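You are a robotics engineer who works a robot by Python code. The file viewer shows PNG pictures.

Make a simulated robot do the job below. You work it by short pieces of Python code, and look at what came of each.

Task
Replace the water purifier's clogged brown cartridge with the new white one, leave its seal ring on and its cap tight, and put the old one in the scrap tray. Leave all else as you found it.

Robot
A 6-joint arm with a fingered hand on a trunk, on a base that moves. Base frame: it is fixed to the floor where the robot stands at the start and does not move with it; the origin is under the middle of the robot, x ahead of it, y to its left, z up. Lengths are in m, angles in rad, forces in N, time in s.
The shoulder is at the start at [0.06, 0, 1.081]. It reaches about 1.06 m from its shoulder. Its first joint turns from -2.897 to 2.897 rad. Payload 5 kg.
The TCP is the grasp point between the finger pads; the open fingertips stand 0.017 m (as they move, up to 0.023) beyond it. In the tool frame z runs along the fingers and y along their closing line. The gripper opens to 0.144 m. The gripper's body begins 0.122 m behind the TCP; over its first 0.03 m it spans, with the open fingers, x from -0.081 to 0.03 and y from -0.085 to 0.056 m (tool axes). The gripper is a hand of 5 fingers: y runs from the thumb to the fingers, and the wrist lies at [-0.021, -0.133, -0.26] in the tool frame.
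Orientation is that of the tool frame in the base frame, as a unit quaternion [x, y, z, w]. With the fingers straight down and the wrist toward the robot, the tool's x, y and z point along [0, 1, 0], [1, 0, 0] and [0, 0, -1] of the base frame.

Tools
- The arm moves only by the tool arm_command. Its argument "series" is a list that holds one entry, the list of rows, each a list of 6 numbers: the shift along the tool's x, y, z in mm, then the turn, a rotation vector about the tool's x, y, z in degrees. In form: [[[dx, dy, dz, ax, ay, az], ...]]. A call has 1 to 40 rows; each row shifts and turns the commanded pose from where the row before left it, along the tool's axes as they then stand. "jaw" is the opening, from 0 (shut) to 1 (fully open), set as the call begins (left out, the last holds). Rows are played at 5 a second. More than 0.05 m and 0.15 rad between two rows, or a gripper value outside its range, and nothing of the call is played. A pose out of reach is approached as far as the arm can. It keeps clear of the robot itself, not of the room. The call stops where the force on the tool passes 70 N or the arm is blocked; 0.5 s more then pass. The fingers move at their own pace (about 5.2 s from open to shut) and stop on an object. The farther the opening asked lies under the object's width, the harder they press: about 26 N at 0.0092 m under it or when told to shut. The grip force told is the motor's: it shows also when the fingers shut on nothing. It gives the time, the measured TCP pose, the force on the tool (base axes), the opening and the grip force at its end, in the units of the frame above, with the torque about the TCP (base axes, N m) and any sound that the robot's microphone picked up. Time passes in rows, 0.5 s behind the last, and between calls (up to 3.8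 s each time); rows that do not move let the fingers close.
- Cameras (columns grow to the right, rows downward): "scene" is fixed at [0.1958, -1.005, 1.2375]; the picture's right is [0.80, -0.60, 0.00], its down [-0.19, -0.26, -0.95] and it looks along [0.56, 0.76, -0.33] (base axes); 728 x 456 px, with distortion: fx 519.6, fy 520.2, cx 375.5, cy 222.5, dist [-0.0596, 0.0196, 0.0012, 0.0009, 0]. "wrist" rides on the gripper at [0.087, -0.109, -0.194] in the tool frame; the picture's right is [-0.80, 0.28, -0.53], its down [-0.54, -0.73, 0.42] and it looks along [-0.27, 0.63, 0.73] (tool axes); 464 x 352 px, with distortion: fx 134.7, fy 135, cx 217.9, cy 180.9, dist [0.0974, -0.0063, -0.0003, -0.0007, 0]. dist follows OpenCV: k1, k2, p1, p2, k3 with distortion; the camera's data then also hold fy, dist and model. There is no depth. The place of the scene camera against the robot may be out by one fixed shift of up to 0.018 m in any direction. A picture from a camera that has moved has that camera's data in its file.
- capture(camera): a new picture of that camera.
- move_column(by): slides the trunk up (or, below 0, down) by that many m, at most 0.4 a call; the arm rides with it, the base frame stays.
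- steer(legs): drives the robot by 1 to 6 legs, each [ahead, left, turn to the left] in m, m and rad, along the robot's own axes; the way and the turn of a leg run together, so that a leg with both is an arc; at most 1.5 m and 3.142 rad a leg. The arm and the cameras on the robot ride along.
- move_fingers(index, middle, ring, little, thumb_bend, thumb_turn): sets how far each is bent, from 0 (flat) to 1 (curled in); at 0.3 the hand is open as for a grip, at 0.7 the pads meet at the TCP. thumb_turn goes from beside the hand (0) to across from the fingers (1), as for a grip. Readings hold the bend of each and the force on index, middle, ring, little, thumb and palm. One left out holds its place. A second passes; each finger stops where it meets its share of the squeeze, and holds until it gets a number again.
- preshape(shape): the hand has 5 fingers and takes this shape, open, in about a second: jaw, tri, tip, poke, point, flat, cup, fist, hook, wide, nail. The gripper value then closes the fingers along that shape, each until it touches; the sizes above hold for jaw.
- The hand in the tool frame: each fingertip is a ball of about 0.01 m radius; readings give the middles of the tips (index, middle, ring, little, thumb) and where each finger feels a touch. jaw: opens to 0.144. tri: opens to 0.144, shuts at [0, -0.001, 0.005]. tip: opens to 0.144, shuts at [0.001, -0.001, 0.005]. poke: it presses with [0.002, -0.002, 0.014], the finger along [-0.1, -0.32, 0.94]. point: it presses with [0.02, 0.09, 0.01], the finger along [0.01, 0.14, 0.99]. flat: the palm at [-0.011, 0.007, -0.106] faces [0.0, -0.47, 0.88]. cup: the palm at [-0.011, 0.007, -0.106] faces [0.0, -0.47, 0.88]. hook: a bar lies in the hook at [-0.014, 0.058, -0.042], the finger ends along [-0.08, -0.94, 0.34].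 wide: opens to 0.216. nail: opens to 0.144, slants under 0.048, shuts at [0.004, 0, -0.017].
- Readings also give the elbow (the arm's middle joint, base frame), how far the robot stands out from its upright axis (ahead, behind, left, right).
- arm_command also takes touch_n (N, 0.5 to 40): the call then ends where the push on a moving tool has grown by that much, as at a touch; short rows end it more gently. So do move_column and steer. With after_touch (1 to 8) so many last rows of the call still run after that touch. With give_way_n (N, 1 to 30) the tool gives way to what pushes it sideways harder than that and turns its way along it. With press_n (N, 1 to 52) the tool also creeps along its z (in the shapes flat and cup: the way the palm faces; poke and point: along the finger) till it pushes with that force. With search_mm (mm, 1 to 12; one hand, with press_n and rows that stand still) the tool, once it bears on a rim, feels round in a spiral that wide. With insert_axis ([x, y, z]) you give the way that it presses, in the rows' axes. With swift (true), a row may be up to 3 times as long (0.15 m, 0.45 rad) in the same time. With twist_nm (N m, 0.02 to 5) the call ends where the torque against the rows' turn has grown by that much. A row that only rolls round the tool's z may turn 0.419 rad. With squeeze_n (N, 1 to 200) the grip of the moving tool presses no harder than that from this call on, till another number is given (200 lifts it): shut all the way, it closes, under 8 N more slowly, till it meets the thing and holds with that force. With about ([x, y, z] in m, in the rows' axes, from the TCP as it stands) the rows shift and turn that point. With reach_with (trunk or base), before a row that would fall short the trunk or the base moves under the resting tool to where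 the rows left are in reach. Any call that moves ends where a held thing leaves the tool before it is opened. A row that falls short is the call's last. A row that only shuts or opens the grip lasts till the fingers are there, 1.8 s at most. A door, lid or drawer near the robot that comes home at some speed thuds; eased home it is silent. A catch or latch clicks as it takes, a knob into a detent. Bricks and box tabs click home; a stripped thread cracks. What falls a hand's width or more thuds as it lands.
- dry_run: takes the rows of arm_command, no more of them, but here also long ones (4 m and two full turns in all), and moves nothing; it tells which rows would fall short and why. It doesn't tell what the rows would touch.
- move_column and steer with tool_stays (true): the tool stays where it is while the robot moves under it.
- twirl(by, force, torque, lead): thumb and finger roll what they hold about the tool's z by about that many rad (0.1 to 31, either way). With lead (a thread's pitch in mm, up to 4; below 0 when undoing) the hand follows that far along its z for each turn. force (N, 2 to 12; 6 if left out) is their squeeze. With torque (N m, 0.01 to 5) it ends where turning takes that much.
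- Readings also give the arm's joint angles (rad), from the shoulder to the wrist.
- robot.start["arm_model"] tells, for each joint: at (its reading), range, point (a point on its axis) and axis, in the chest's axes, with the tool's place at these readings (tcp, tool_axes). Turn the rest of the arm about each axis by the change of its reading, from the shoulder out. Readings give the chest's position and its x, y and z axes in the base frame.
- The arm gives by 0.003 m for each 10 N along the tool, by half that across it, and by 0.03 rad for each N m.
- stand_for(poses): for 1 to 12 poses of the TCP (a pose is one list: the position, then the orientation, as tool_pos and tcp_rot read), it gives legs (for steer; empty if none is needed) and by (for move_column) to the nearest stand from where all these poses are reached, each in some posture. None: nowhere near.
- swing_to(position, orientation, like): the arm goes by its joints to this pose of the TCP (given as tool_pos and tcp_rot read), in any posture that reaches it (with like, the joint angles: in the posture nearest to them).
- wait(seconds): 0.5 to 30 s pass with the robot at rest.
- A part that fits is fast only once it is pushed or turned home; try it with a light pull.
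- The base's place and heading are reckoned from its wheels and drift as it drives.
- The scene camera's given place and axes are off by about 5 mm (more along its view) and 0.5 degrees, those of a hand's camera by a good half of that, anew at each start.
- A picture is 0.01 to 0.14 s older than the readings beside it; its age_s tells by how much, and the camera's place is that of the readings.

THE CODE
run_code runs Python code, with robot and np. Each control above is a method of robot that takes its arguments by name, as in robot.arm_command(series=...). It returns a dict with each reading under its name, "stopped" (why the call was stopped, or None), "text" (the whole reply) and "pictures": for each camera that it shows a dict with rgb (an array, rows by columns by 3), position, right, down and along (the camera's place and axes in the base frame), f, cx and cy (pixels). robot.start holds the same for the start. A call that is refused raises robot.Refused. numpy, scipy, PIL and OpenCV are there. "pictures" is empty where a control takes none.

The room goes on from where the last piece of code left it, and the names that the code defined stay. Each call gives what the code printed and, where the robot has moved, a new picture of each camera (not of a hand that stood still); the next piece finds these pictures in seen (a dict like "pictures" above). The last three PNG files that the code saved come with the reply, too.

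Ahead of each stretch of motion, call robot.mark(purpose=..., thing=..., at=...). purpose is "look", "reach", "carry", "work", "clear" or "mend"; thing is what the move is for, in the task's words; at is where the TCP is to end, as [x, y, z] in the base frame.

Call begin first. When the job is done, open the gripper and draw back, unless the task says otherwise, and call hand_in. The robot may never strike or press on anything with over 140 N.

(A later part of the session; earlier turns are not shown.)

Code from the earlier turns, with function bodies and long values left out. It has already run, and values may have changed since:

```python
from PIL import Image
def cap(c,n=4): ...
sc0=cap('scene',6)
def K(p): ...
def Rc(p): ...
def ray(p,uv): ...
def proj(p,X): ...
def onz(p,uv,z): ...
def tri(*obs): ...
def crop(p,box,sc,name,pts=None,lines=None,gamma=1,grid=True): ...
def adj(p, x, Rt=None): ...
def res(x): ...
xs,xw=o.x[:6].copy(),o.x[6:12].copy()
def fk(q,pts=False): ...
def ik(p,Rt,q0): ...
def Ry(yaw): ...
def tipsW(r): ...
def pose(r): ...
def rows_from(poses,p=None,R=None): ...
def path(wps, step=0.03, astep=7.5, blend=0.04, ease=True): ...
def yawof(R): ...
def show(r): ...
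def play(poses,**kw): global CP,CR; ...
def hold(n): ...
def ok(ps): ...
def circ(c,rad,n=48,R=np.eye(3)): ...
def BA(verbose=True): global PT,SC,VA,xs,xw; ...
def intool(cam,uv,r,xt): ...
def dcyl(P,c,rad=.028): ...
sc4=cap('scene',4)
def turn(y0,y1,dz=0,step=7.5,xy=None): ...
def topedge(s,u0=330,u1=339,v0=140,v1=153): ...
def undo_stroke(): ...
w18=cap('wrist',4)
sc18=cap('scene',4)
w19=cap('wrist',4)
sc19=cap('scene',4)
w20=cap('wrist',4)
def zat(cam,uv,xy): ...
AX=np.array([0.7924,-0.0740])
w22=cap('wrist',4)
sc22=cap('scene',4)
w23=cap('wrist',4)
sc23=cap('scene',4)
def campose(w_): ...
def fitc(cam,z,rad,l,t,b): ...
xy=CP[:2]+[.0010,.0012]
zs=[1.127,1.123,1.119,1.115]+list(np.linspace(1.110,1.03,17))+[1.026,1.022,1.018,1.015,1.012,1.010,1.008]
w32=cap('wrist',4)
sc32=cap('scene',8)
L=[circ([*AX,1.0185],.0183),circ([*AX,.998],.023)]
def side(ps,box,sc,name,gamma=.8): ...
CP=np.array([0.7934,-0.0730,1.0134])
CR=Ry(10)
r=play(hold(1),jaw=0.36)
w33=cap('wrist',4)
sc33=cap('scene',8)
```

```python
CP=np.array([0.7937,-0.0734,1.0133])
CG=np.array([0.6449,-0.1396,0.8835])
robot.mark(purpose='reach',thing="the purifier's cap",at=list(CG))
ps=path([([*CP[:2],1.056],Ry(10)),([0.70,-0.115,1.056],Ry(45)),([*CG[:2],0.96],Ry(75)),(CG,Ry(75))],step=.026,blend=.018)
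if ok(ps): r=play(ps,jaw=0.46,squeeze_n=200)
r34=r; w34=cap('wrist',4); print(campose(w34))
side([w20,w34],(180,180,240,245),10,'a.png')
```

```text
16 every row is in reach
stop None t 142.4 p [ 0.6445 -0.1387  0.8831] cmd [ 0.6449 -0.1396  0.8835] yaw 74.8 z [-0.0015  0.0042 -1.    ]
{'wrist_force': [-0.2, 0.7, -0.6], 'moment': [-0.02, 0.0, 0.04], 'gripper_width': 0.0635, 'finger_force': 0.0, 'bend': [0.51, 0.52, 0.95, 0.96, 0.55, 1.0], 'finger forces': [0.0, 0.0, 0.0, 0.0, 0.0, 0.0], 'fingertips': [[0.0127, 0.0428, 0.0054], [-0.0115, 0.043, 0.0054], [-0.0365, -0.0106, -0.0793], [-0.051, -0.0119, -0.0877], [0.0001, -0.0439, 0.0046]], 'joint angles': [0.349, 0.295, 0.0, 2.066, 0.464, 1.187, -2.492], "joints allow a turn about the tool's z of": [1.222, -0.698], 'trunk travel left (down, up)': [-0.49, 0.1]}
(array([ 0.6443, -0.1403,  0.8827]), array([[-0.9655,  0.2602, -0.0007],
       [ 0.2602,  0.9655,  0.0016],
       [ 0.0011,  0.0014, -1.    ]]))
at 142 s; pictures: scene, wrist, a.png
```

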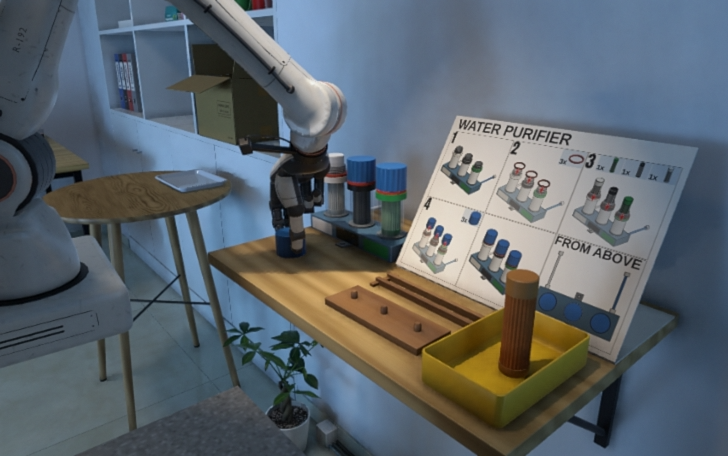

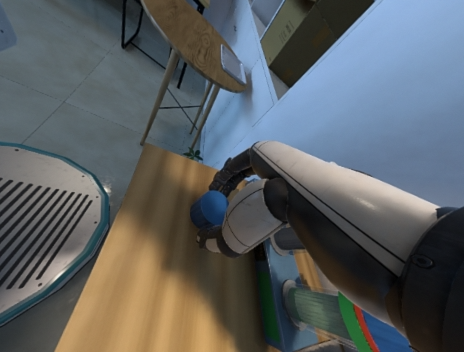

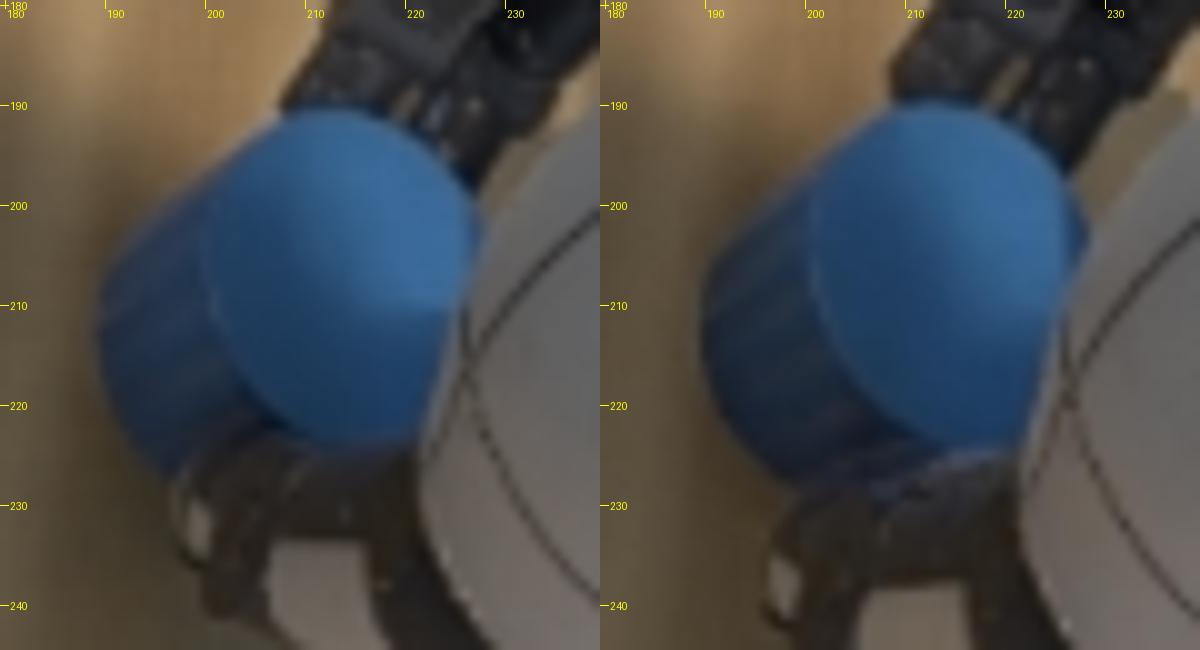

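```python
r=play(hold(1),jaw=0.0)
if r['finger_force']<20: r=play(hold(3))
r35=r
assert r['finger_force']>20 and r['gripper_width']>.04
CP=np.array([0.6446,-0.1395,0.8832])
AX=np.array([0.7928,-0.0741])
robot.mark(purpose='carry',thing="the purifier's cap",at=[*AX,1.023])
ps=path([([*CP[:2],0.98],Ry(75)),([0.69,-0.12,1.08],Ry(92)),([*AX,1.08],Ry(115)),([*AX,1.037],Ry(115))],step=.022,blend=.016)
print(np.array([p for p,_ in ps]))
if ok(ps): r=play(ps)
r36=r; w36=cap('wrist',6); sc36=cap('scene',6); print(campose(w36))
side([w19,w36],(175,180,235,245),10,'a.png',gamma=.7)
side([sc18,sc19,sc36],(314,130,354,190),11,'b.png')
```

```text
stop None t 143.9 p [ 0.6444 -0.1386  0.8835] cmd [ 0.6449 -0.1396  0.8835] yaw 74.8 z [ 0.0025  0.0037 -1.    ]
{'wrist_force': [0.1, 0.1, -0.9], 'mean force': [0.19, 0.12, 0.14], 'moment': [-0.02, 0.0, -0.01], 'gripper_width': 0.0477, 'finger_force': 26.2, 'bend': [0.56, 0.58, 0.98, 1.0, 0.56, 1.0], 'finger forces': [13.4, 9.8, 0.1, 0.1, 24.0, 0.1], 'fingertips': [[0.0125, 0.0339, 0.0054], [-0.0132, 0.0334, 0.0046], [-0.035, -0.0101, -0.087], [-0.0506, -0.0103, -0.0957], [0.0001, -0.0364, 0.0036]], 'touch': [[0.0107, 0.0276, 0.0065], [-0.0099, 0.0264, 0.0046], None, None, [0.0009, -0.0281, 0.004]], 'joint angles': [0.349, 0.293, 0.0, 2.068, 0.464, 1.185, -2.492], "joints allow a turn about the tool's z of": [1.222, -0.698], 'trunk travel left (down, up)': [-0.49, 0.1]}
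[[ 0.6446 -0.1395  0.8916]
 [ 0.6446 -0.1395  0.9085]
 [ 0.6446 -0.1395  0.9296]
 [ 0.6446 -0.1395  0.9507]
 [ 0.645  -0.1393  0.9717]
 [ 0.6499 -0.1372  0.9916]
 [ 0.6584 -0.1336  1.0105]
 [ 0.667  -0.1299  1.0294]
 [ 0.6756 -0.1262  1.0483]
 [ 0.6842 -0.1225  1.0672]
 [ 0.6969 -0.1169  1.0788]
 [ 0.7155 -0.1086  1.08  ]
 [ 0.7348 -0.1     1.08  ]
 [ 0.754  -0.0914  1.08  ]
 [ 0.7733 -0.0828  1.08  ]
 [ 0.789  -0.0758  1.0761]
 [ 0.7928 -0.0741  1.0592]
 [ 0.7928 -0.0741  1.0444]
 [ 0.7928 -0.0741  1.037 ]]
19 every row is in reach
stop None t 148.2 p [ 0.7933 -0.0738  1.0374] cmd [ 0.7928 -0.0741  1.037 ] yaw 114.7 z [ 0.0004 -0.002  -1.    ]
{'wrist_force': [0.5, -0.9, -0.4], 'moment': [0.01, -0.02, -0.02], 'gripper_width': 0.0474, 'finger_force': 26.0, 'bend': [0.56, 0.58, 1.0, 1.0, 0.56, 1.0], 'finger forces': [13.3, 9.9, 0.0, 0.1, 24.0, 0.0], 'fingertips': [[0.0125, 0.0339, 0.0054], [-0.0132, 0.0334, 0.0046], [-0.0356, -0.0067, -0.0914], [-0.0527, -0.0066, -0.1002], [0.0001, -0.0364, 0.0036]], 'touch': [[0.0114, 0.0284, 0.0056], [-0.0098, 0.0253, 0.005], None, None, [0.0005, -0.0276, 0.0036]], 'joint angles': [0.101, 0.702, 0.0, 1.03, -0.204, 2.168, -2.855], "joints allow a turn about the tool's z of": [1.745, 0.0], 'trunk travel left (down, up)': [-0.49, 0.1]}
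(array([ 0.7929, -0.0738,  1.0383]), array([[-0.9089, -0.4171, -0.0001],
       [-0.4171,  0.9089, -0.0005],
       [ 0.0003, -0.0004, -1.    ]]))
at 148 s; pictures: scene, wrist, a.png, b.png
```

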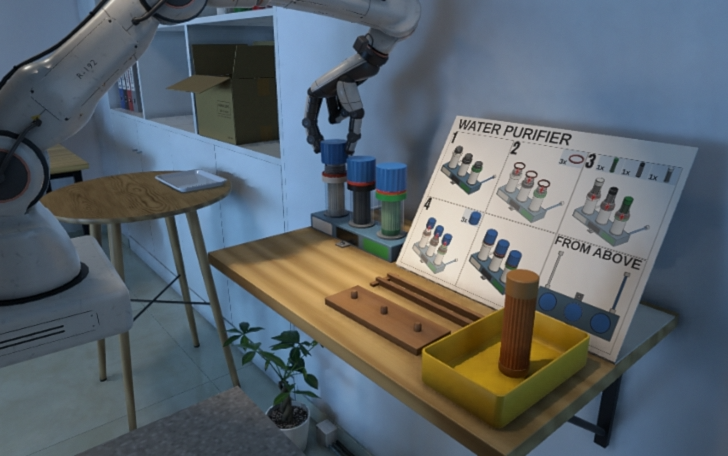

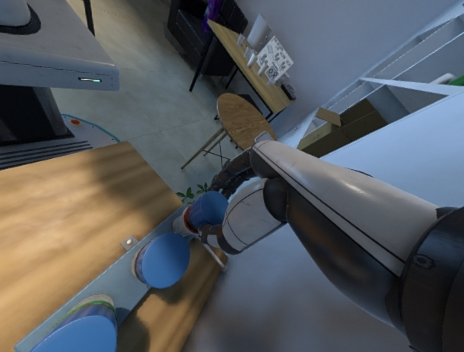

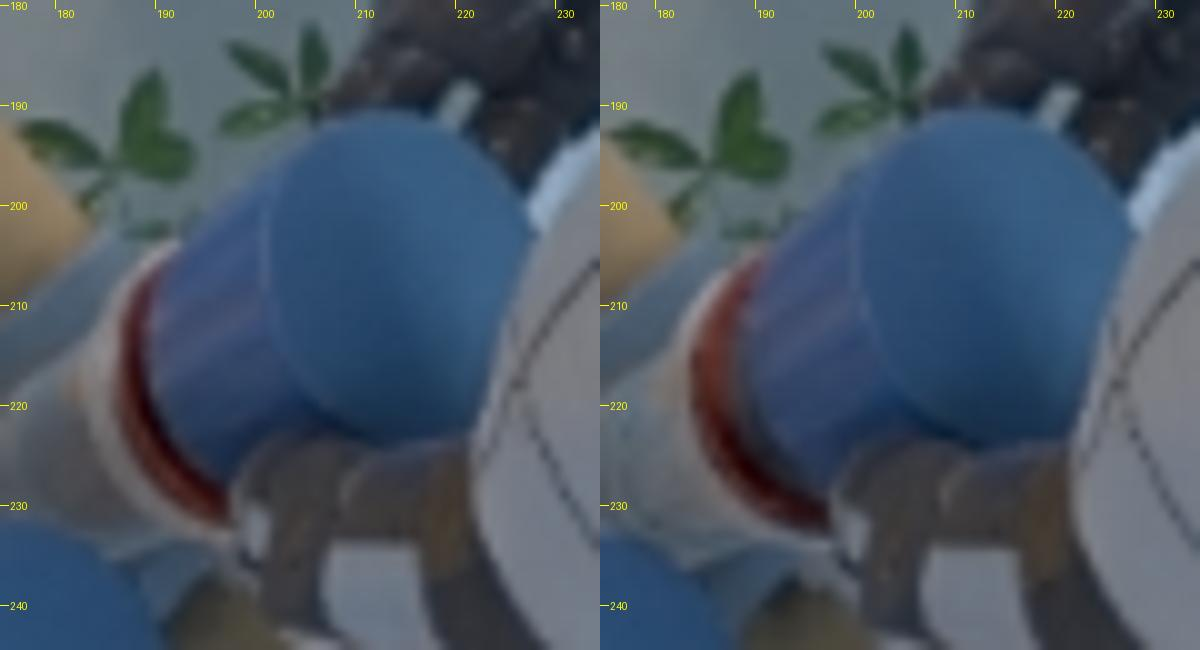

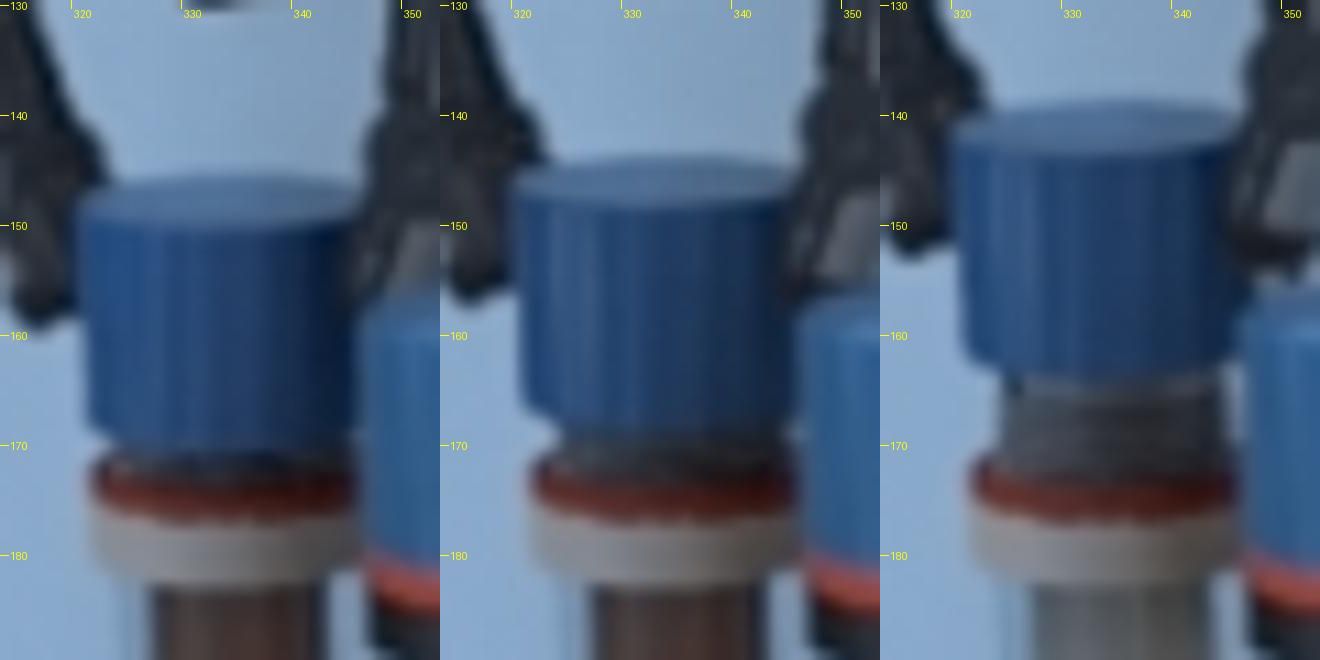

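```python
p0=CP+[.0007,-.0003,0]
r=play([(p0-[0,0,d],CR) for d in (.003,.006,.009,.011,.013,.0145,.016,.0175,.019,.0205)],touch_n=4)
r37=r; w37=cap('wrist',4); sc37=cap('scene',6); print(campose(w37),topedge(sc37,v0=136))
side([w18,w37],(175,180,235,245),10,'a.png',gamma=.7)
side([sc18,sc19,sc37],(314,130,354,190),11,'b.png')
```

```text
stop stopped in row 7: the force on the tool changed by as much as was asked; the commanded pose now lies on the row's line, as far along as the tool got t 150.1 p [ 0.7946 -0.074   1.0231] cmd [ 0.7946 -0.074   1.0231] yaw 115.2 z [-0.0024  0.0015 -1.    ]
{'wrist_force': [-1.1, 3.1, 0.7], 'moment': [0.07, 0.09, -0.01], 'gripper_width': 0.0467, 'finger_force': 25.8, 'bend': [0.56, 0.57, 1.0, 1.0, 0.58, 1.0], 'finger forces': [14.7, 11.3, 0.0, 0.1, 23.2, 0.0], 'fingertips': [[0.0135, 0.0348, 0.0063], [-0.0125, 0.0335, 0.0052], [-0.036, -0.0068, -0.0922], [-0.0527, -0.0066, -0.1002], [-0.0014, -0.0358, 0.0044]], 'touch': [[0.0107, 0.0274, 0.0059], [-0.0103, 0.0272, 0.0049], None, None, [0.0005, -0.028, 0.004]], 'joint angles': [0.101, 0.717, 0.0, 1.04, -0.192, 2.147, -2.862], "joints allow a turn about the tool's z of": [1.745, 0.0], 'trunk travel left (down, up)': [-0.49, 0.1], 'stopped in row 7': "the force on the tool changed by as much as was asked; the commanded pose now lies on the row's line, as far along as the tool got"}
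(array([ 0.794 , -0.074 ,  1.0235]), array([[-0.9048, -0.4258, -0.0038],
       [-0.4258,  0.9048,  0.0027],
       [ 0.0023,  0.0041, -1.    ]])) 145.07954951734
at 150 s; pictures: scene, wrist, a.png, b.png
```

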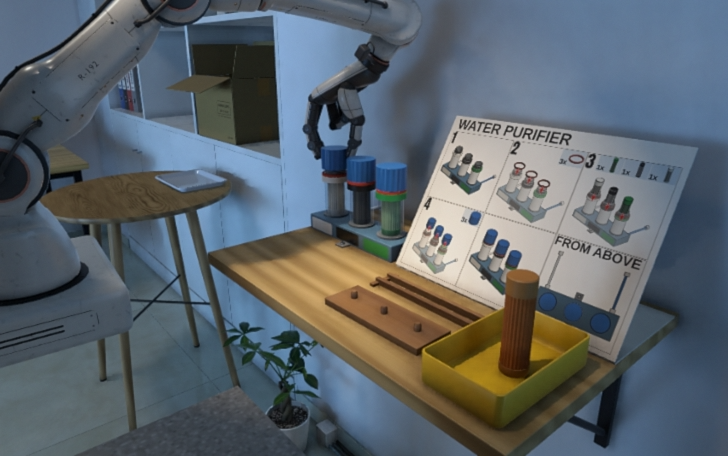

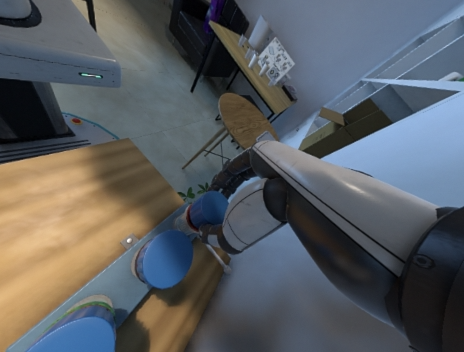

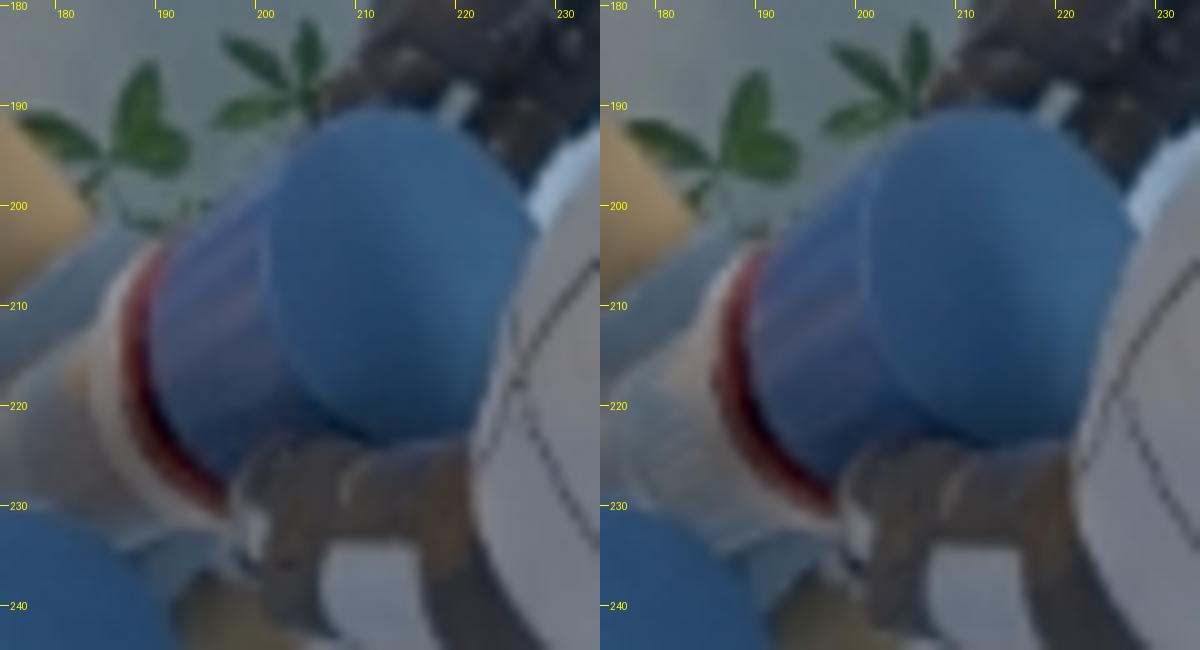

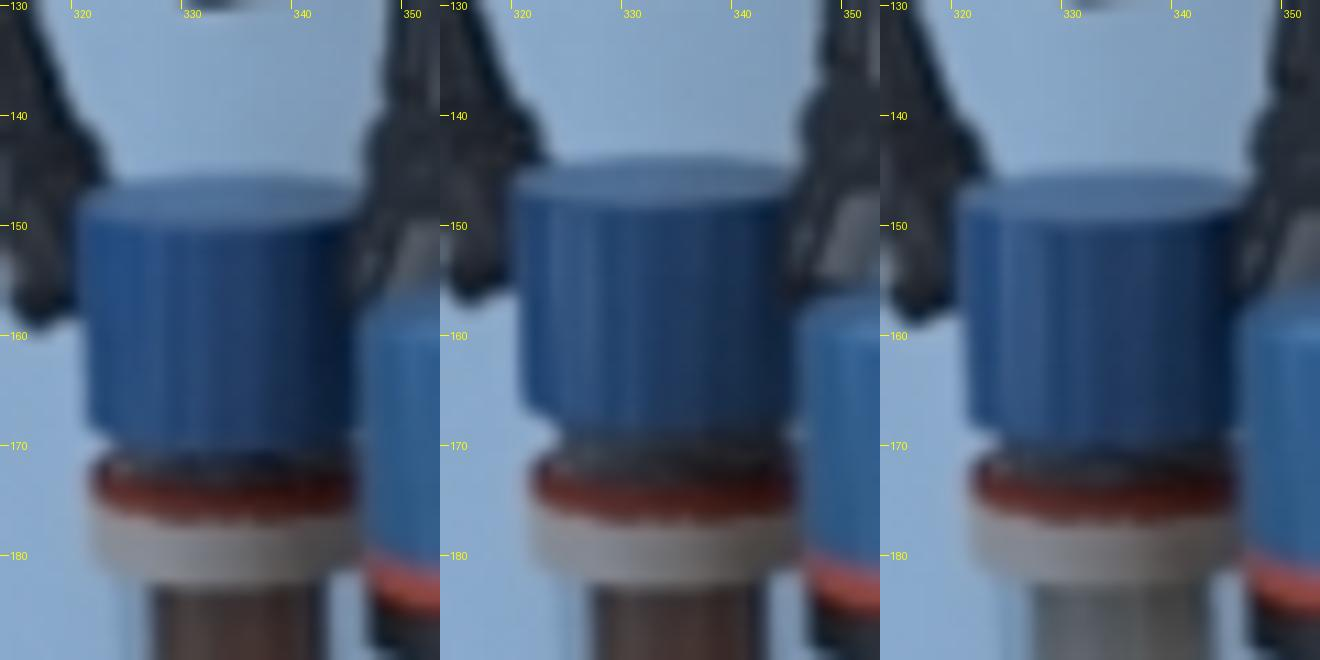

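```python
CP=np.array([0.7938,-0.0743,1.0232]); CR=Ry(115)
XY0=np.array([0.7922,-0.0744]); XY1=np.array([0.7935,-0.0739])
robot.mark(purpose='work',thing="the purifier's cap",at=[*AX,1.0135])
ps=turn(115,-45,-.0014,step=7.5,xy=XY0); ps=[(p-[0,0,.0012],R) for p,R in ps]; ps+=[ps[-1]]*2
r=play(ps,twist_nm=0.6)
r38=r; w38=cap('wrist',4); sc38=cap('scene',6); print(campose(w38)[0],topedge(sc38,v0=142))
side([sc37,sc38],(314,130,354,190),11,'b.png')
```

```text
stop None t 155.1 p [ 0.7915 -0.0754  1.0216] cmd [ 0.7922 -0.0744  1.0206] yaw -45.0 z [-0.0008  0.0018 -1.    ]
{'wrist_force': [-2.3, 0.5, 2.8], 'mean force': [-2.17, 0.04, 2.42], 'moment': [0.08, 0.06, 0.06], 'gripper_width': 0.0474, 'finger_force': 26.0, 'bend': [0.56, 0.58, 1.0, 1.0, 0.56, 1.0], 'finger forces': [14.9, 10.5, 0.0, 0.1, 26.2, 0.0], 'fingertips': [[0.0121, 0.0341, 0.0059], [-0.0131, 0.0331, 0.0056], [-0.036, -0.0068, -0.0922], [-0.0527, -0.0066, -0.1002], [0.0002, -0.0354, 0.0042]], 'touch': [[0.0114, 0.0286, 0.0065], [-0.0098, 0.0261, 0.0053], None, None, [0.0001, -0.0278, 0.0031]], 'joint angles': [-0.25, 0.197, 0.0, 1.808, -1.002, 1.059, 1.14], "joints allow a turn about the tool's z of": [1.745, -0.698], 'trunk travel left (down, up)': [-0.49, 0.1]}
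[ 0.7931 -0.0748  1.0233] 145.51513019000703
at 155 s; pictures: scene, wrist, b.png
```

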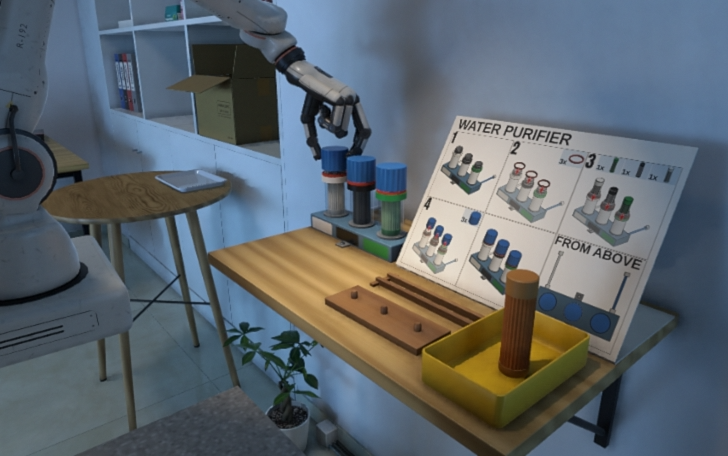

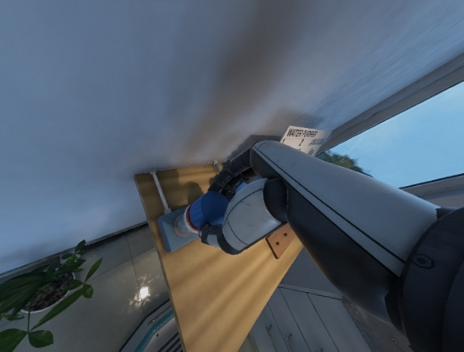

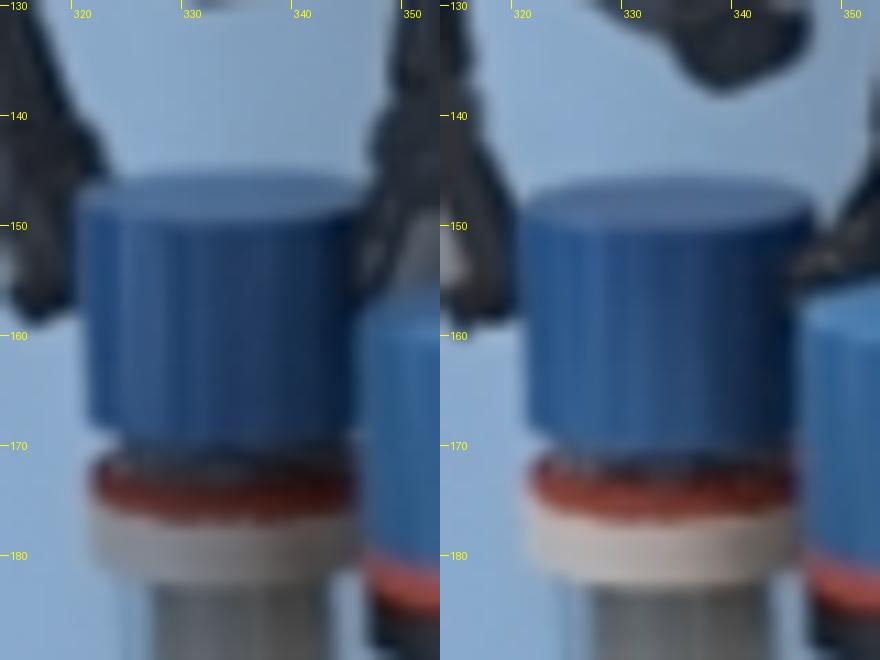

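```python
XY0=np.array([0.7920,-0.0743]); XY1=np.array([0.7930,-0.0739])
def do_stroke(tw=0.5,dzback=0.0,step=8):
    ps=hold(3)+turn(-45,115,dzback,step=11,xy=XY1)
    r=play(ps,jaw=0.415)
    assert not r['stopped'] and max(r['finger forces'])<1
    r=play(hold(2),jaw=0.0)
    assert r['finger_force']>20
    ps=turn(115,-45,-.0016,step=step,xy=XY0); ps+=[ps[-1]]*2
    r=play(ps,twist_nm=tw)
    s=cap('scene',4); e=topedge(s,v0=142); print('EDGE',e)
    return r,s,e
e0=145.5
for i in range(3):
    r,s,e=do_stroke(dzback=.0004)
    if r['stopped'] or e-e0<.3: break
    e0=e
side([sc38,s],(314,130,354,190),11,'b.png')
```

```text
stop None t 160.2 p [ 0.7925 -0.0744  1.0201] cmd [ 0.793  -0.0739  1.021 ] yaw 114.8 z [ 0.0015  0.0024 -1.    ]
{'wrist_force': [0.1, -0.1, 0.1], 'moment': [-0.03, -0.01, -0.01], 'gripper_width': 0.0605, 'finger_force': 0.1, 'bend': [0.53, 0.54, 0.95, 0.96, 0.53, 1.0], 'finger forces': [0.0, 0.0, 0.1, 0.0, 0.0, 0.0], 'fingertips': [[0.012, 0.0393, 0.0064], [-0.012, 0.0402, 0.0046], [-0.0346, -0.0092, -0.0784], [-0.0519, -0.0116, -0.0883], [-0.0006, -0.0414, 0.004]], 'joint angles': [0.103, 0.709, 0.0, 1.059, -0.176, 2.122, -2.854], "joints allow a turn about the tool's z of": [1.745, 0.0], 'trunk travel left (down, up)': [-0.49, 0.1]}
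stop None t 161.7 p [ 0.7926 -0.0744  1.0196] cmd [ 0.793  -0.0739  1.021 ] yaw 114.7 z [-0.0024  0.0015 -1.    ]
{'wrist_force': [0.2, -0.5, 0.0], 'mean force': [0.09, 0.05, -0.15], 'moment': [-0.07, 0.01, -0.05], 'gripper_width': 0.0483, 'finger_force': 26.6, 'bend': [0.57, 0.57, 0.99, 1.0, 0.56, 1.0], 'finger forces': [12.3, 10.4, 0.0, 0.1, 23.6, 0.0], 'fingertips': [[0.0132, 0.0342, 0.0069], [-0.0127, 0.0336, 0.005], [-0.0351, -0.0103, -0.0876], [-0.0511, -0.01, -0.0964], [0.0006, -0.0356, 0.0037]], 'touch': [[0.0101, 0.0284, 0.0053], [-0.0089, 0.0272, 0.0049], None, None, [-0.0005, -0.0277, 0.004]], 'joint angles': [0.103, 0.71, 0.0, 1.058, -0.178, 2.124, -2.85], "joints allow a turn about the tool's z of": [1.745, 0.0], 'trunk travel left (down, up)': [-0.49, 0.1]}
stop None t 166.4 p [ 0.7926 -0.0732  1.0185] cmd [ 0.792  -0.0743  1.0194] yaw -44.8 z [ 0.0063  0.0005 -1.    ]
{'wrist_force': [-0.3, 0.4, 1.3], 'mean force': [-1.4, 0.4, 1.53], 'moment': [0.03, 0.05, 0.04], 'gripper_width': 0.048, 'finger_force': 25.7, 'bend': [0.57, 0.57, 1.0, 1.0, 0.56, 1.0], 'finger forces': [14.2, 10.3, 0.1, 0.0, 25.9, 0.1], 'fingertips': [[0.0132, 0.0342, 0.0069], [-0.0135, 0.0344, 0.0045], [-0.0359, -0.0068, -0.0932], [-0.0532, -0.0079, -0.1001], [0.0006, -0.0356, 0.0037]], 'touch': [[0.0093, 0.0275, 0.0055], [-0.0105, 0.0271, 0.0051], None, None, [0.0005, -0.0278, 0.0037]], 'joint angles': [-0.251, 0.201, 0.0, 1.815, -1.007, 1.051, 1.155], "joints allow a turn about the tool's z of": [1.745, -0.698], 'trunk travel left (down, up)': [-0.49, 0.1]}
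EDGE 145.96153846153845
stop None t 171.6 p [ 0.7924 -0.073   1.0179] cmd [ 0.793  -0.0739  1.0198] yaw 115.0 z [ 0.0015  0.0024 -1.    ]
{'wrist_force': [-0.2, 0.6, -0.6], 'moment': [-0.01, 0.01, 0.0], 'gripper_width': 0.0601, 'finger_force': 0.1, 'bend': [0.53, 0.54, 0.95, 0.96, 0.53, 1.0], 'finger forces': [0.0, 0.1, 0.1, 0.0, 0.1, 0.0], 'fingertips': [[0.0126, 0.0399, 0.0069], [-0.0136, 0.04, 0.0047], [-0.0358, -0.0099, -0.0783], [-0.0527, -0.011, -0.0876], [0.0, -0.0425, 0.0043]], 'joint angles': [0.103, 0.71, 0.0, 1.065, -0.173, 2.117, -2.855], "joints allow a turn about the tool's z of": [1.745, 0.0], 'trunk travel left (down, up)': [-0.49, 0.1]}
stop None t 173.6 p [ 0.7924 -0.0733  1.0174] cmd [ 0.793  -0.0739  1.0198] yaw 114.8 z [ 0.  0. -1.]
{'wrist_force': [-0.3, -0.2, 0.5], 'mean force': [0.06, -0.25, -0.05], 'moment': [-0.06, 0.01, -0.01], 'gripper_width': 0.0491, 'finger_force': 26.0, 'bend': [0.57, 0.57, 1.0, 1.0, 0.56, 1.0], 'finger forces': [11.5, 10.4, 0.0, 0.0, 23.2, 0.1], 'fingertips': [[0.0125, 0.0345, 0.0045], [-0.0122, 0.0342, 0.005], [-0.0356, -0.0064, -0.0914], [-0.0522, -0.0086, -0.1007], [0.0001, -0.036, 0.004]], 'touch': [[0.0101, 0.0269, 0.0041], [-0.0095, 0.0284, 0.0051], None, None, [-0.0006, -0.0281, 0.0035]], 'joint angles': [0.101, 0.71, 0.0, 1.063, -0.175, 2.115, -2.852], "joints allow a turn about the tool's z of": [1.745, 0.0], 'trunk travel left (down, up)': [-0.49, 0.1]}
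stop None t 178.1 p [ 0.7916 -0.0733  1.0167] cmd [ 0.792  -0.0743  1.0182] yaw -45.0 z [ 0.  0. -1.]
{'wrist_force': [1.5, -0.6, 0.5], 'mean force': [0.36, -1.07, -0.2], 'moment': [-0.03, -0.04, 0.05], 'gripper_width': 0.0484, 'finger_force': 25.9, 'bend': [0.57, 0.57, 1.0, 1.0, 0.56, 1.0], 'finger forces': [14.5, 11.3, 0.1, 0.0, 24.2, 0.0], 'fingertips': [[0.0122, 0.0344, 0.0062], [-0.0122, 0.0342, 0.005], [-0.0363, -0.0058, -0.093], [-0.0522, -0.0086, -0.1007], [-0.0003, -0.0349, 0.0043]], 'touch': [[0.0106, 0.028, 0.0059], [-0.0093, 0.0283, 0.0051], None, None, [0.0001, -0.0273, 0.0041]], 'joint angles': [-0.253, 0.204, 0.0, 1.815, -1.009, 1.054, 1.157], "joints allow a turn about the tool's z of": [1.745, -0.698], 'trunk travel left (down, up)': [-0.49, 0.1]}
EDGE 146.69394561313493
stop None t 183.3 p [ 0.7933 -0.073   1.0162] cmd [ 0.793  -0.0739  1.0186] yaw 114.8 z [-0.0009  0.0039 -1.    ]
{'wrist_force': [1.2, -0.1, 0.5], 'moment': [0.02, -0.01, -0.01], 'gripper_width': 0.0598, 'finger_force': 0.0, 'bend': [0.53, 0.53, 0.95, 0.96, 0.53, 1.0], 'finger forces': [0.0, 0.1, 0.0, 0.1, 0.0, 0.0], 'fingertips': [[0.0121, 0.0399, 0.006], [-0.0127, 0.0398, 0.0053], [-0.0353, -0.0099, -0.078], [-0.0518, -0.0119, -0.0878], [0.0003, -0.0408, 0.0041]], 'joint angles': [0.101, 0.71, 0.0, 1.066, -0.169, 2.112, -2.852], "joints allow a turn about the tool's z of": [1.745, 0.0], 'trunk travel left (down, up)': [-0.49, 0.1]}
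stop None t 184.8 p [ 0.7931 -0.0733  1.0157] cmd [ 0.793  -0.0739  1.0186] yaw 114.8 z [-0.0028  0.0035 -1.    ]
{'wrist_force': [-0.6, -0.8, 0.0], 'mean force': [-0.28, -0.18, 0.32], 'moment': [-0.02, 0.0, -0.1], 'gripper_width': 0.0486, 'finger_force': 25.8, 'bend': [0.57, 0.57, 1.0, 1.0, 0.55, 1.0], 'finger forces': [12.1, 11.3, 0.0, 0.0, 23.6, 0.1], 'fingertips': [[0.0112, 0.0334, 0.0052], [-0.0123, 0.0328, 0.0052], [-0.035, -0.0083, -0.0883], [-0.0504, -0.0096, -0.0953], [-0.0002, -0.037, 0.0037]], 'touch': [[0.0101, 0.0257, 0.0059], [-0.0108, 0.0259, 0.005], None, None, [-0.0014, -0.0288, 0.0041]], 'joint angles': [0.101, 0.71, 0.0, 1.066, -0.171, 2.112, -2.848], "joints allow a turn about the tool's z of": [1.745, 0.0], 'trunk travel left (down, up)': [-0.49, 0.1]}
stop None t 189.3 p [ 0.7919 -0.0737  1.0151] cmd [ 0.792  -0.0743  1.017 ] yaw -44.8 z [ 0.0071 -0.0014 -1.    ]
{'wrist_force': [1.3, -2.3, 0.3], 'mean force': [-0.61, -2.87, 0.08], 'moment': [0.0, -0.01, 0.03], 'gripper_width': 0.0483, 'finger_force': 26.3, 'bend': [0.57, 0.57, 1.0, 1.0, 0.55, 1.0], 'finger forces': [13.9, 12.9, 0.1, 0.1, 24.0, 0.0], 'fingertips': [[0.013, 0.0338, 0.0065], [-0.0116, 0.0339, 0.005], [-0.0359, -0.0061, -0.0923], [-0.0521, -0.0082, -0.0994], [-0.0004, -0.0359, 0.0038]], 'touch': [[0.0115, 0.0275, 0.006], [-0.0114, 0.0268, 0.0042], None, None, [-0.0007, -0.0296, 0.0038]], 'joint angles': [-0.251, 0.201, 0.0, 1.822, -1.011, 1.04, 1.168], "joints allow a turn about the tool's z of": [1.745, -0.698], 'trunk travel left (down, up)': [-0.49, 0.1]}
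EDGE 147.35113924050634
at 189 s; pictures: scene, wrist, b.png
```

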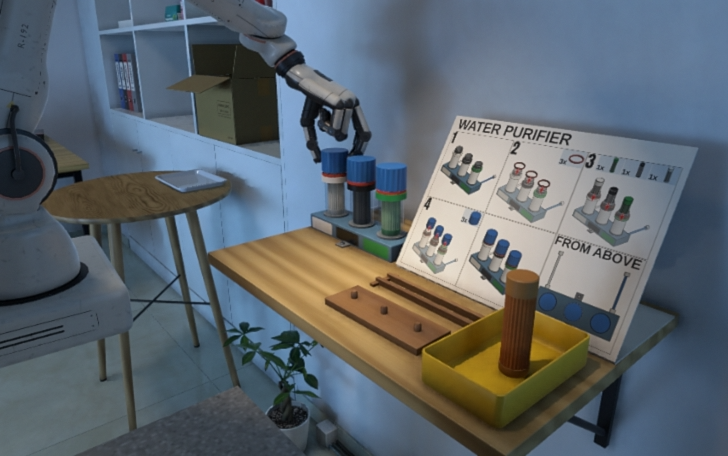

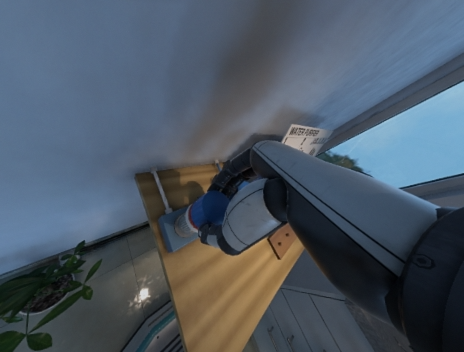

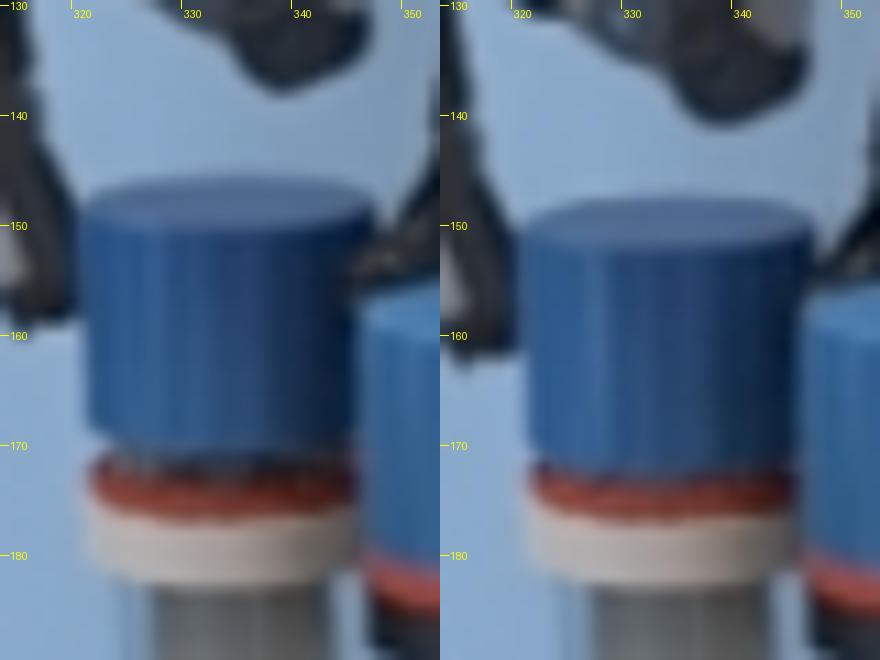

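```python
CP[2]=1.0151; CP[1]+=.0004
for i in range(2):
    r,s,e=do_stroke(dzback=.0008)
    if r['stopped'] or e-e0<.3: break
    e0=e
side([sc4,s],(314,130,354,190),11,'b.png')
```

```text
stop None t 194.4 p [ 0.7931 -0.0737  1.0164] cmd [ 0.793  -0.0739  1.0159] yaw 115.0 z [ 0.005   0.0052 -1.    ]
{'wrist_force': [0.4, -0.7, 0.6], 'moment': [-0.01, 0.04, 0.0], 'gripper_width': 0.0603, 'finger_force': 0.0, 'bend': [0.53, 0.53, 0.95, 0.96, 0.53, 1.0], 'finger forces': [0.0, 0.1, 0.1, 0.0, 0.0, 0.0], 'fingertips': [[0.0126, 0.0398, 0.0064], [-0.0128, 0.0395, 0.0048], [-0.0346, -0.0101, -0.0785], [-0.0507, -0.0122, -0.0877], [-0.0002, -0.041, 0.0039]], 'joint angles': [0.103, 0.712, 0.0, 1.065, -0.169, 2.112, -2.855], "joints allow a turn about the tool's z of": [1.745, 0.0], 'trunk travel left (down, up)': [-0.49, 0.1]}
stop None t 195.9 p [ 0.794  -0.0735  1.0154] cmd [ 0.793  -0.0739  1.0159] yaw 115.1 z [ 0.  0. -1.]
{'wrist_force': [-0.8, -0.3, -0.2], 'mean force': [-0.35, -0.01, 0.05], 'moment': [-0.04, 0.04, 0.03], 'gripper_width': 0.0494, 'finger_force': 26.2, 'bend': [0.57, 0.57, 1.0, 1.0, 0.56, 1.0], 'finger forces': [12.3, 10.1, 0.1, 0.1, 22.7, 0.1], 'fingertips': [[0.0125, 0.0344, 0.0052], [-0.0128, 0.0327, 0.0055], [-0.0353, -0.0093, -0.0874], [-0.0523, -0.0084, -0.0966], [-0.0006, -0.0359, 0.0036]], 'touch': [[0.0113, 0.0267, 0.0048], [-0.011, 0.0262, 0.0046], None, None, [0.0012, -0.0287, 0.0039]], 'joint angles': [0.101, 0.714, 0.0, 1.063, -0.175, 2.115, -2.852], "joints allow a turn about the tool's z of": [1.745, 0.0], 'trunk travel left (down, up)': [-0.49, 0.1]}
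stop None t 200.5 p [ 0.7937 -0.0745  1.0138] cmd [ 0.792  -0.0743  1.0143] yaw -45.1 z [ 0.0018  0.0008 -1.    ]
{'wrist_force': [1.1, -1.8, 1.0], 'mean force': [-1.5, -3.0, 0.03], 'moment': [-0.03, 0.0, 0.01], 'gripper_width': 0.0491, 'finger_force': 26.2, 'bend': [0.57, 0.57, 1.0, 1.0, 0.57, 1.0], 'finger forces': [13.0, 12.1, 0.0, 0.0, 23.0, 0.1], 'fingertips': [[0.0125, 0.0344, 0.0052], [-0.0128, 0.0327, 0.0055], [-0.0361, -0.0072, -0.093], [-0.0532, -0.0075, -0.1007], [-0.0004, -0.0363, 0.0042]], 'touch': [[0.0113, 0.0265, 0.0048], [-0.0118, 0.0256, 0.0055], None, None, [0.0008, -0.0293, 0.004]], 'joint angles': [-0.25, 0.204, 0.0, 1.819, -1.005, 1.044, 1.161], "joints allow a turn about the tool's z of": [1.745, -0.698], 'trunk travel left (down, up)': [-0.49, 0.1]}
EDGE 147.88534031413613
stop None t 205.7 p [ 0.793  -0.0739  1.0167] cmd [ 0.793  -0.0739  1.0151] yaw 115.1 z [ 0.0011  0.0043 -1.    ]
{'wrist_force': [0.1, 0.4, 0.2], 'moment': [0.02, 0.0, 0.0], 'gripper_width': 0.059, 'finger_force': 0.0, 'bend': [0.53, 0.54, 0.95, 0.96, 0.54, 1.0], 'finger forces': [0.0, 0.0, 0.1, 0.0, 0.1, 0.0], 'fingertips': [[0.0121, 0.0394, 0.006], [-0.0123, 0.0396, 0.0056], [-0.0347, -0.01, -0.0775], [-0.0504, -0.0124, -0.0875], [0.0006, -0.0408, 0.0034]], 'joint angles': [0.103, 0.712, 0.0, 1.065, -0.171, 2.112, -2.854], "joints allow a turn about the tool's z of": [1.745, 0.0], 'trunk travel left (down, up)': [-0.49, 0.1]}
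stop None t 207.2 p [ 0.7931 -0.074   1.0163] cmd [ 0.793  -0.0739  1.0151] yaw 115.0 z [-0.0009  0.0039 -1.    ]
{'wrist_force': [0.3, -0.5, -0.2], 'mean force': [0.22, -0.17, -0.08], 'moment': [0.01, -0.02, -0.02], 'gripper_width': 0.0472, 'finger_force': 25.4, 'bend': [0.56, 0.57, 1.0, 1.0, 0.56, 1.0], 'finger forces': [12.1, 11.8, 0.1, 0.1, 25.2, 0.1], 'fingertips': [[0.0129, 0.0343, 0.0062], [-0.0119, 0.0325, 0.0044], [-0.0349, -0.0094, -0.0884], [-0.0521, -0.0092, -0.0963], [-0.0001, -0.0354, 0.0035]], 'touch': [[0.01, 0.0277, 0.0061], [-0.0099, 0.0271, 0.0049], None, None, [0.001, -0.0284, 0.0041]], 'joint angles': [0.101, 0.714, 0.0, 1.063, -0.173, 2.114, -2.852], "joints allow a turn about the tool's z of": [1.745, 0.0], 'trunk travel left (down, up)': [-0.49, 0.1]}
stop None t 211.8 p [ 0.7918 -0.075   1.0152] cmd [ 0.792  -0.0743  1.0135] yaw -44.8 z [ 0.  0. -1.]
{'wrist_force': [-2.1, -1.3, 1.5], 'mean force': [-3.05, -1.95, 1.88], 'moment': [0.0, 0.01, 0.0], 'gripper_width': 0.0465, 'finger_force': 26.4, 'bend': [0.56, 0.57, 1.0, 1.0, 0.56, 1.0], 'finger forces': [12.5, 12.6, 0.0, 0.0, 26.2, 0.0], 'fingertips': [[0.0129, 0.0343, 0.0062], [-0.0119, 0.0325, 0.0044], [-0.0352, -0.0059, -0.0933], [-0.0529, -0.0078, -0.0996], [-0.0001, -0.0354, 0.0035]], 'touch': [[0.0101, 0.028, 0.0063], [-0.0098, 0.0262, 0.0051], None, None, [0.0005, -0.0274, 0.004]], 'joint angles': [-0.25, 0.206, 0.0, 1.819, -1.005, 1.042, 1.157], "joints allow a turn about the tool's z of": [1.745, -0.698], 'trunk travel left (down, up)': [-0.49, 0.1]}
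EDGE 148.66714975845412
at 212 s; pictures: scene, wrist, b.png
```

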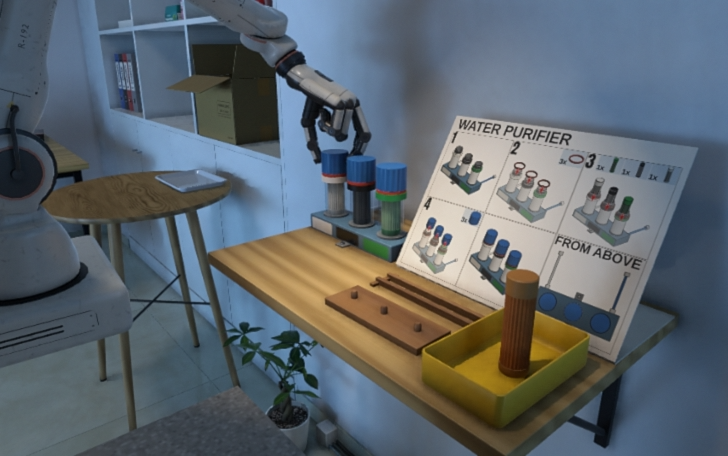

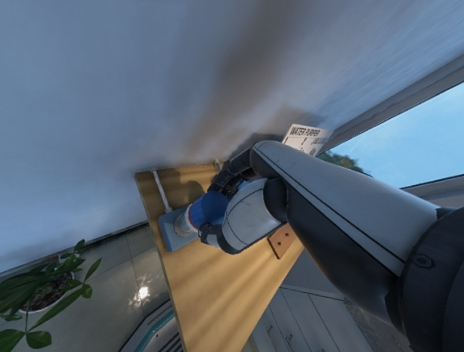

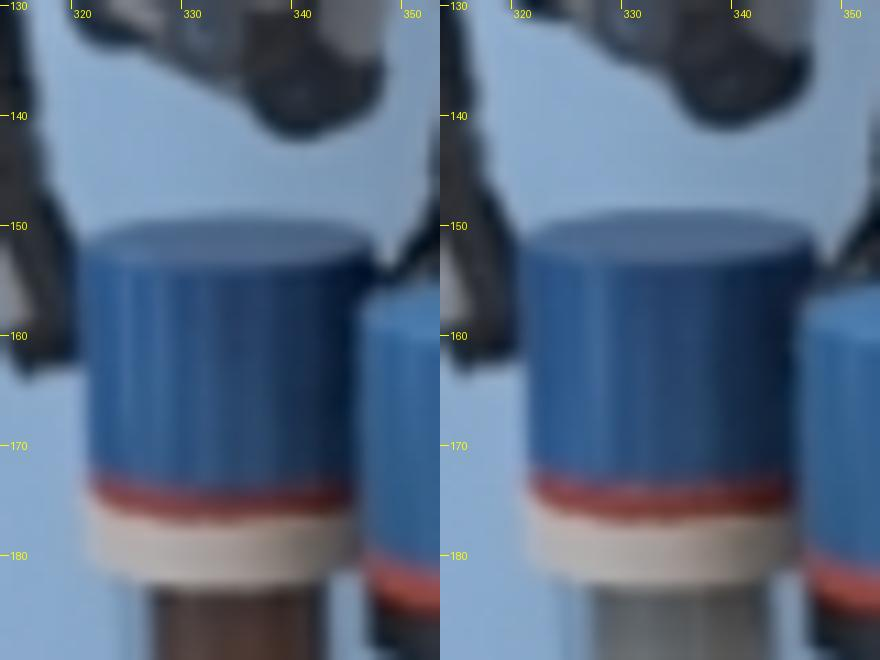

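```python
CP[2]=1.0146
ps=hold(3)+turn(-45,115,-.0005,step=11,xy=XY1)
r=play(ps,jaw=0.415)
assert not r['stopped'] and max(r['finger forces'])<1
r=play(hold(2),jaw=0.0)
yaws=list(np.arange(107,34,-8))+list(np.arange(31,-45.1,-2.8))
p0=CP.copy(); p1=np.array([*(XY0+[-.0003,-.0003]),p0[2]-.0015])
ps=[(p0+(p1-p0)*(115-y)/160,Ry(y)) for y in yaws]; print(len(ps))
r=play(ps,twist_nm=0.45)
print(r['text'])
s=cap('scene',6); print('EDGE',topedge(s,v0=142),topedge(s,u0=335,u1=341,v0=142),topedge(sc0,u0=335,u1=341,v0=142))
side([sc4,s],(314,130,354,190),11,'b.png')
```

```text
stop None t 216.9 p [ 0.7945 -0.0725  1.0142] cmd [ 0.793  -0.0739  1.0141] yaw 115.1 z [ 0.005   0.0052 -1.    ]
{'wrist_force': [0.4, -0.1, 0.2], 'moment': [0.0, -0.04, 0.02], 'gripper_width': 0.0599, 'finger_force': 0.1, 'bend': [0.53, 0.53, 0.95, 0.96, 0.53, 1.0], 'finger forces': [0.0, 0.0, 0.0, 0.0, 0.0, 0.0], 'fingertips': [[0.0132, 0.0404, 0.0056], [-0.0121, 0.0399, 0.0054], [-0.0355, -0.0103, -0.0791], [-0.0509, -0.0117, -0.0881], [-0.0003, -0.0427, 0.004]], 'joint angles': [0.101, 0.714, 0.0, 1.068, -0.166, 2.105, -2.855], "joints allow a turn about the tool's z of": [1.745, 0.0], 'trunk travel left (down, up)': [-0.49, 0.1]}
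stop None t 218.4 p [ 0.7937 -0.0738  1.0118] cmd [ 0.793  -0.0739  1.0141] yaw 115.1 z [-0.0009  0.0039 -1.    ]
{'wrist_force': [-0.6, -1.3, 0.9], 'mean force': [-0.12, -0.09, 0.21], 'moment': [-0.03, 0.02, -0.02], 'gripper_width': 0.0481, 'finger_force': 25.6, 'bend': [0.57, 0.58, 0.99, 1.0, 0.56, 1.0], 'finger forces': [12.1, 10.3, 0.0, 0.0, 23.8, 0.0], 'fingertips': [[0.012, 0.0339, 0.0067], [-0.0131, 0.0332, 0.0055], [-0.0345, -0.0105, -0.0886], [-0.0513, -0.0097, -0.0957], [-0.0006, -0.0363, 0.0039]], 'touch': [[0.0093, 0.0273, 0.0056], [-0.0093, 0.0261, 0.0055], None, None, [-0.0005, -0.0284, 0.0032]], 'joint angles': [0.101, 0.719, 0.0, 1.063, -0.171, 2.112, -2.854], "joints allow a turn about the tool's z of": [1.745, 0.0], 'trunk travel left (down, up)': [-0.49, 0.1]}
38
stop stopped in row 35: the torque grew by the amount asked; the commanded pose is now the measured one t 226.2 p [ 0.7925 -0.0739  1.0124] cmd [ 0.7925 -0.0739  1.0124] yaw -30.7 z [ 0.0035  0.002  -1.    ]
{'wrist_force': [-0.2, -3.0, 0.1], 'moment': [-0.01, -0.06, 0.39], 'gripper_width': 0.047, 'finger_force': 26.0, 'bend': [0.57, 0.57, 1.0, 1.0, 0.59, 1.0], 'finger forces': [14.5, 11.5, 0.0, 0.0, 24.5, 0.0], 'fingertips': [[0.0129, 0.0342, 0.0048], [-0.0124, 0.0329, 0.0053], [-0.0361, -0.0058, -0.0923], [-0.0527, -0.0081, -0.0996], [-0.0002, -0.0362, 0.0038]], 'touch': [[0.01, 0.0262, 0.0052], [-0.0105, 0.0266, 0.0042], None, None, [-0.0009, -0.0282, 0.0046]], 'joint angles': [-0.199, 0.148, 0.0, 1.897, -0.887, 0.815, 0.962], "joints allow a turn about the tool's z of": [2.094, -0.349], 'trunk travel left (down, up)': [-0.49, 0.1], 'stopped in row 35': 'the torque grew by the amount asked; the commanded pose is now the measured one'}
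t: 226.2
tool_pos: [0.7925, -0.0739, 1.0124]
tcp_rot: [0.869, 0.495, 0.002, 0.0]
wrist_force: [-0.2, -3.0, 0.1]
moment: [-0.01, -0.06, 0.39]
gripper_width: 0.047
finger_force: 26.0
shape: tri
bend: [0.57, 0.57, 1.0, 1.0, 0.59, 1.0]
finger forces: [14.5, 11.5, 0.0, 0.0, 24.5, 0.0]
fingertips: [[0.0129, 0.0342, 0.0048], [-0.0124, 0.0329, 0.0053], [-0.0361, -0.0058, -0.0923], [-0.0527, -0.0081, -0.0996], [-0.0002, -0.0362, 0.0038]]
touch: [[0.01, 0.0262, 0.0052], [-0.0105, 0.0266, 0.0042], -, -, [-0.0009, -0.0282, 0.0046]]
joint angles: [-0.199, 0.148, 0.0, 1.897, -0.887, 0.815, 0.962]
elbow: [0.289, -0.1006, 1.4262]
joints allow a turn about the tool's z of: [2.094, -0.349]
trunk travel left (down, up): [-0.49, 0.1]
robot x, y, heading: [0.1386, -0.1208, 0.005]
stands out: [0.726, 0.319, 0.319, 0.319]
chest position: [0.1409, -0.119, 1.0803]
chest axes: [[1.0, 0.0011, -0.001], [-0.0011, 1.0, -0.0003], [0.001, 0.0003, 1.0]]
stopped in row 35: the torque grew by the amount asked; the commanded pose is now the measured one
EDGE 149.24478649453823 149.24089490114463 149.16602687140116
at 226 s; pictures: scene, wrist, b.png
```

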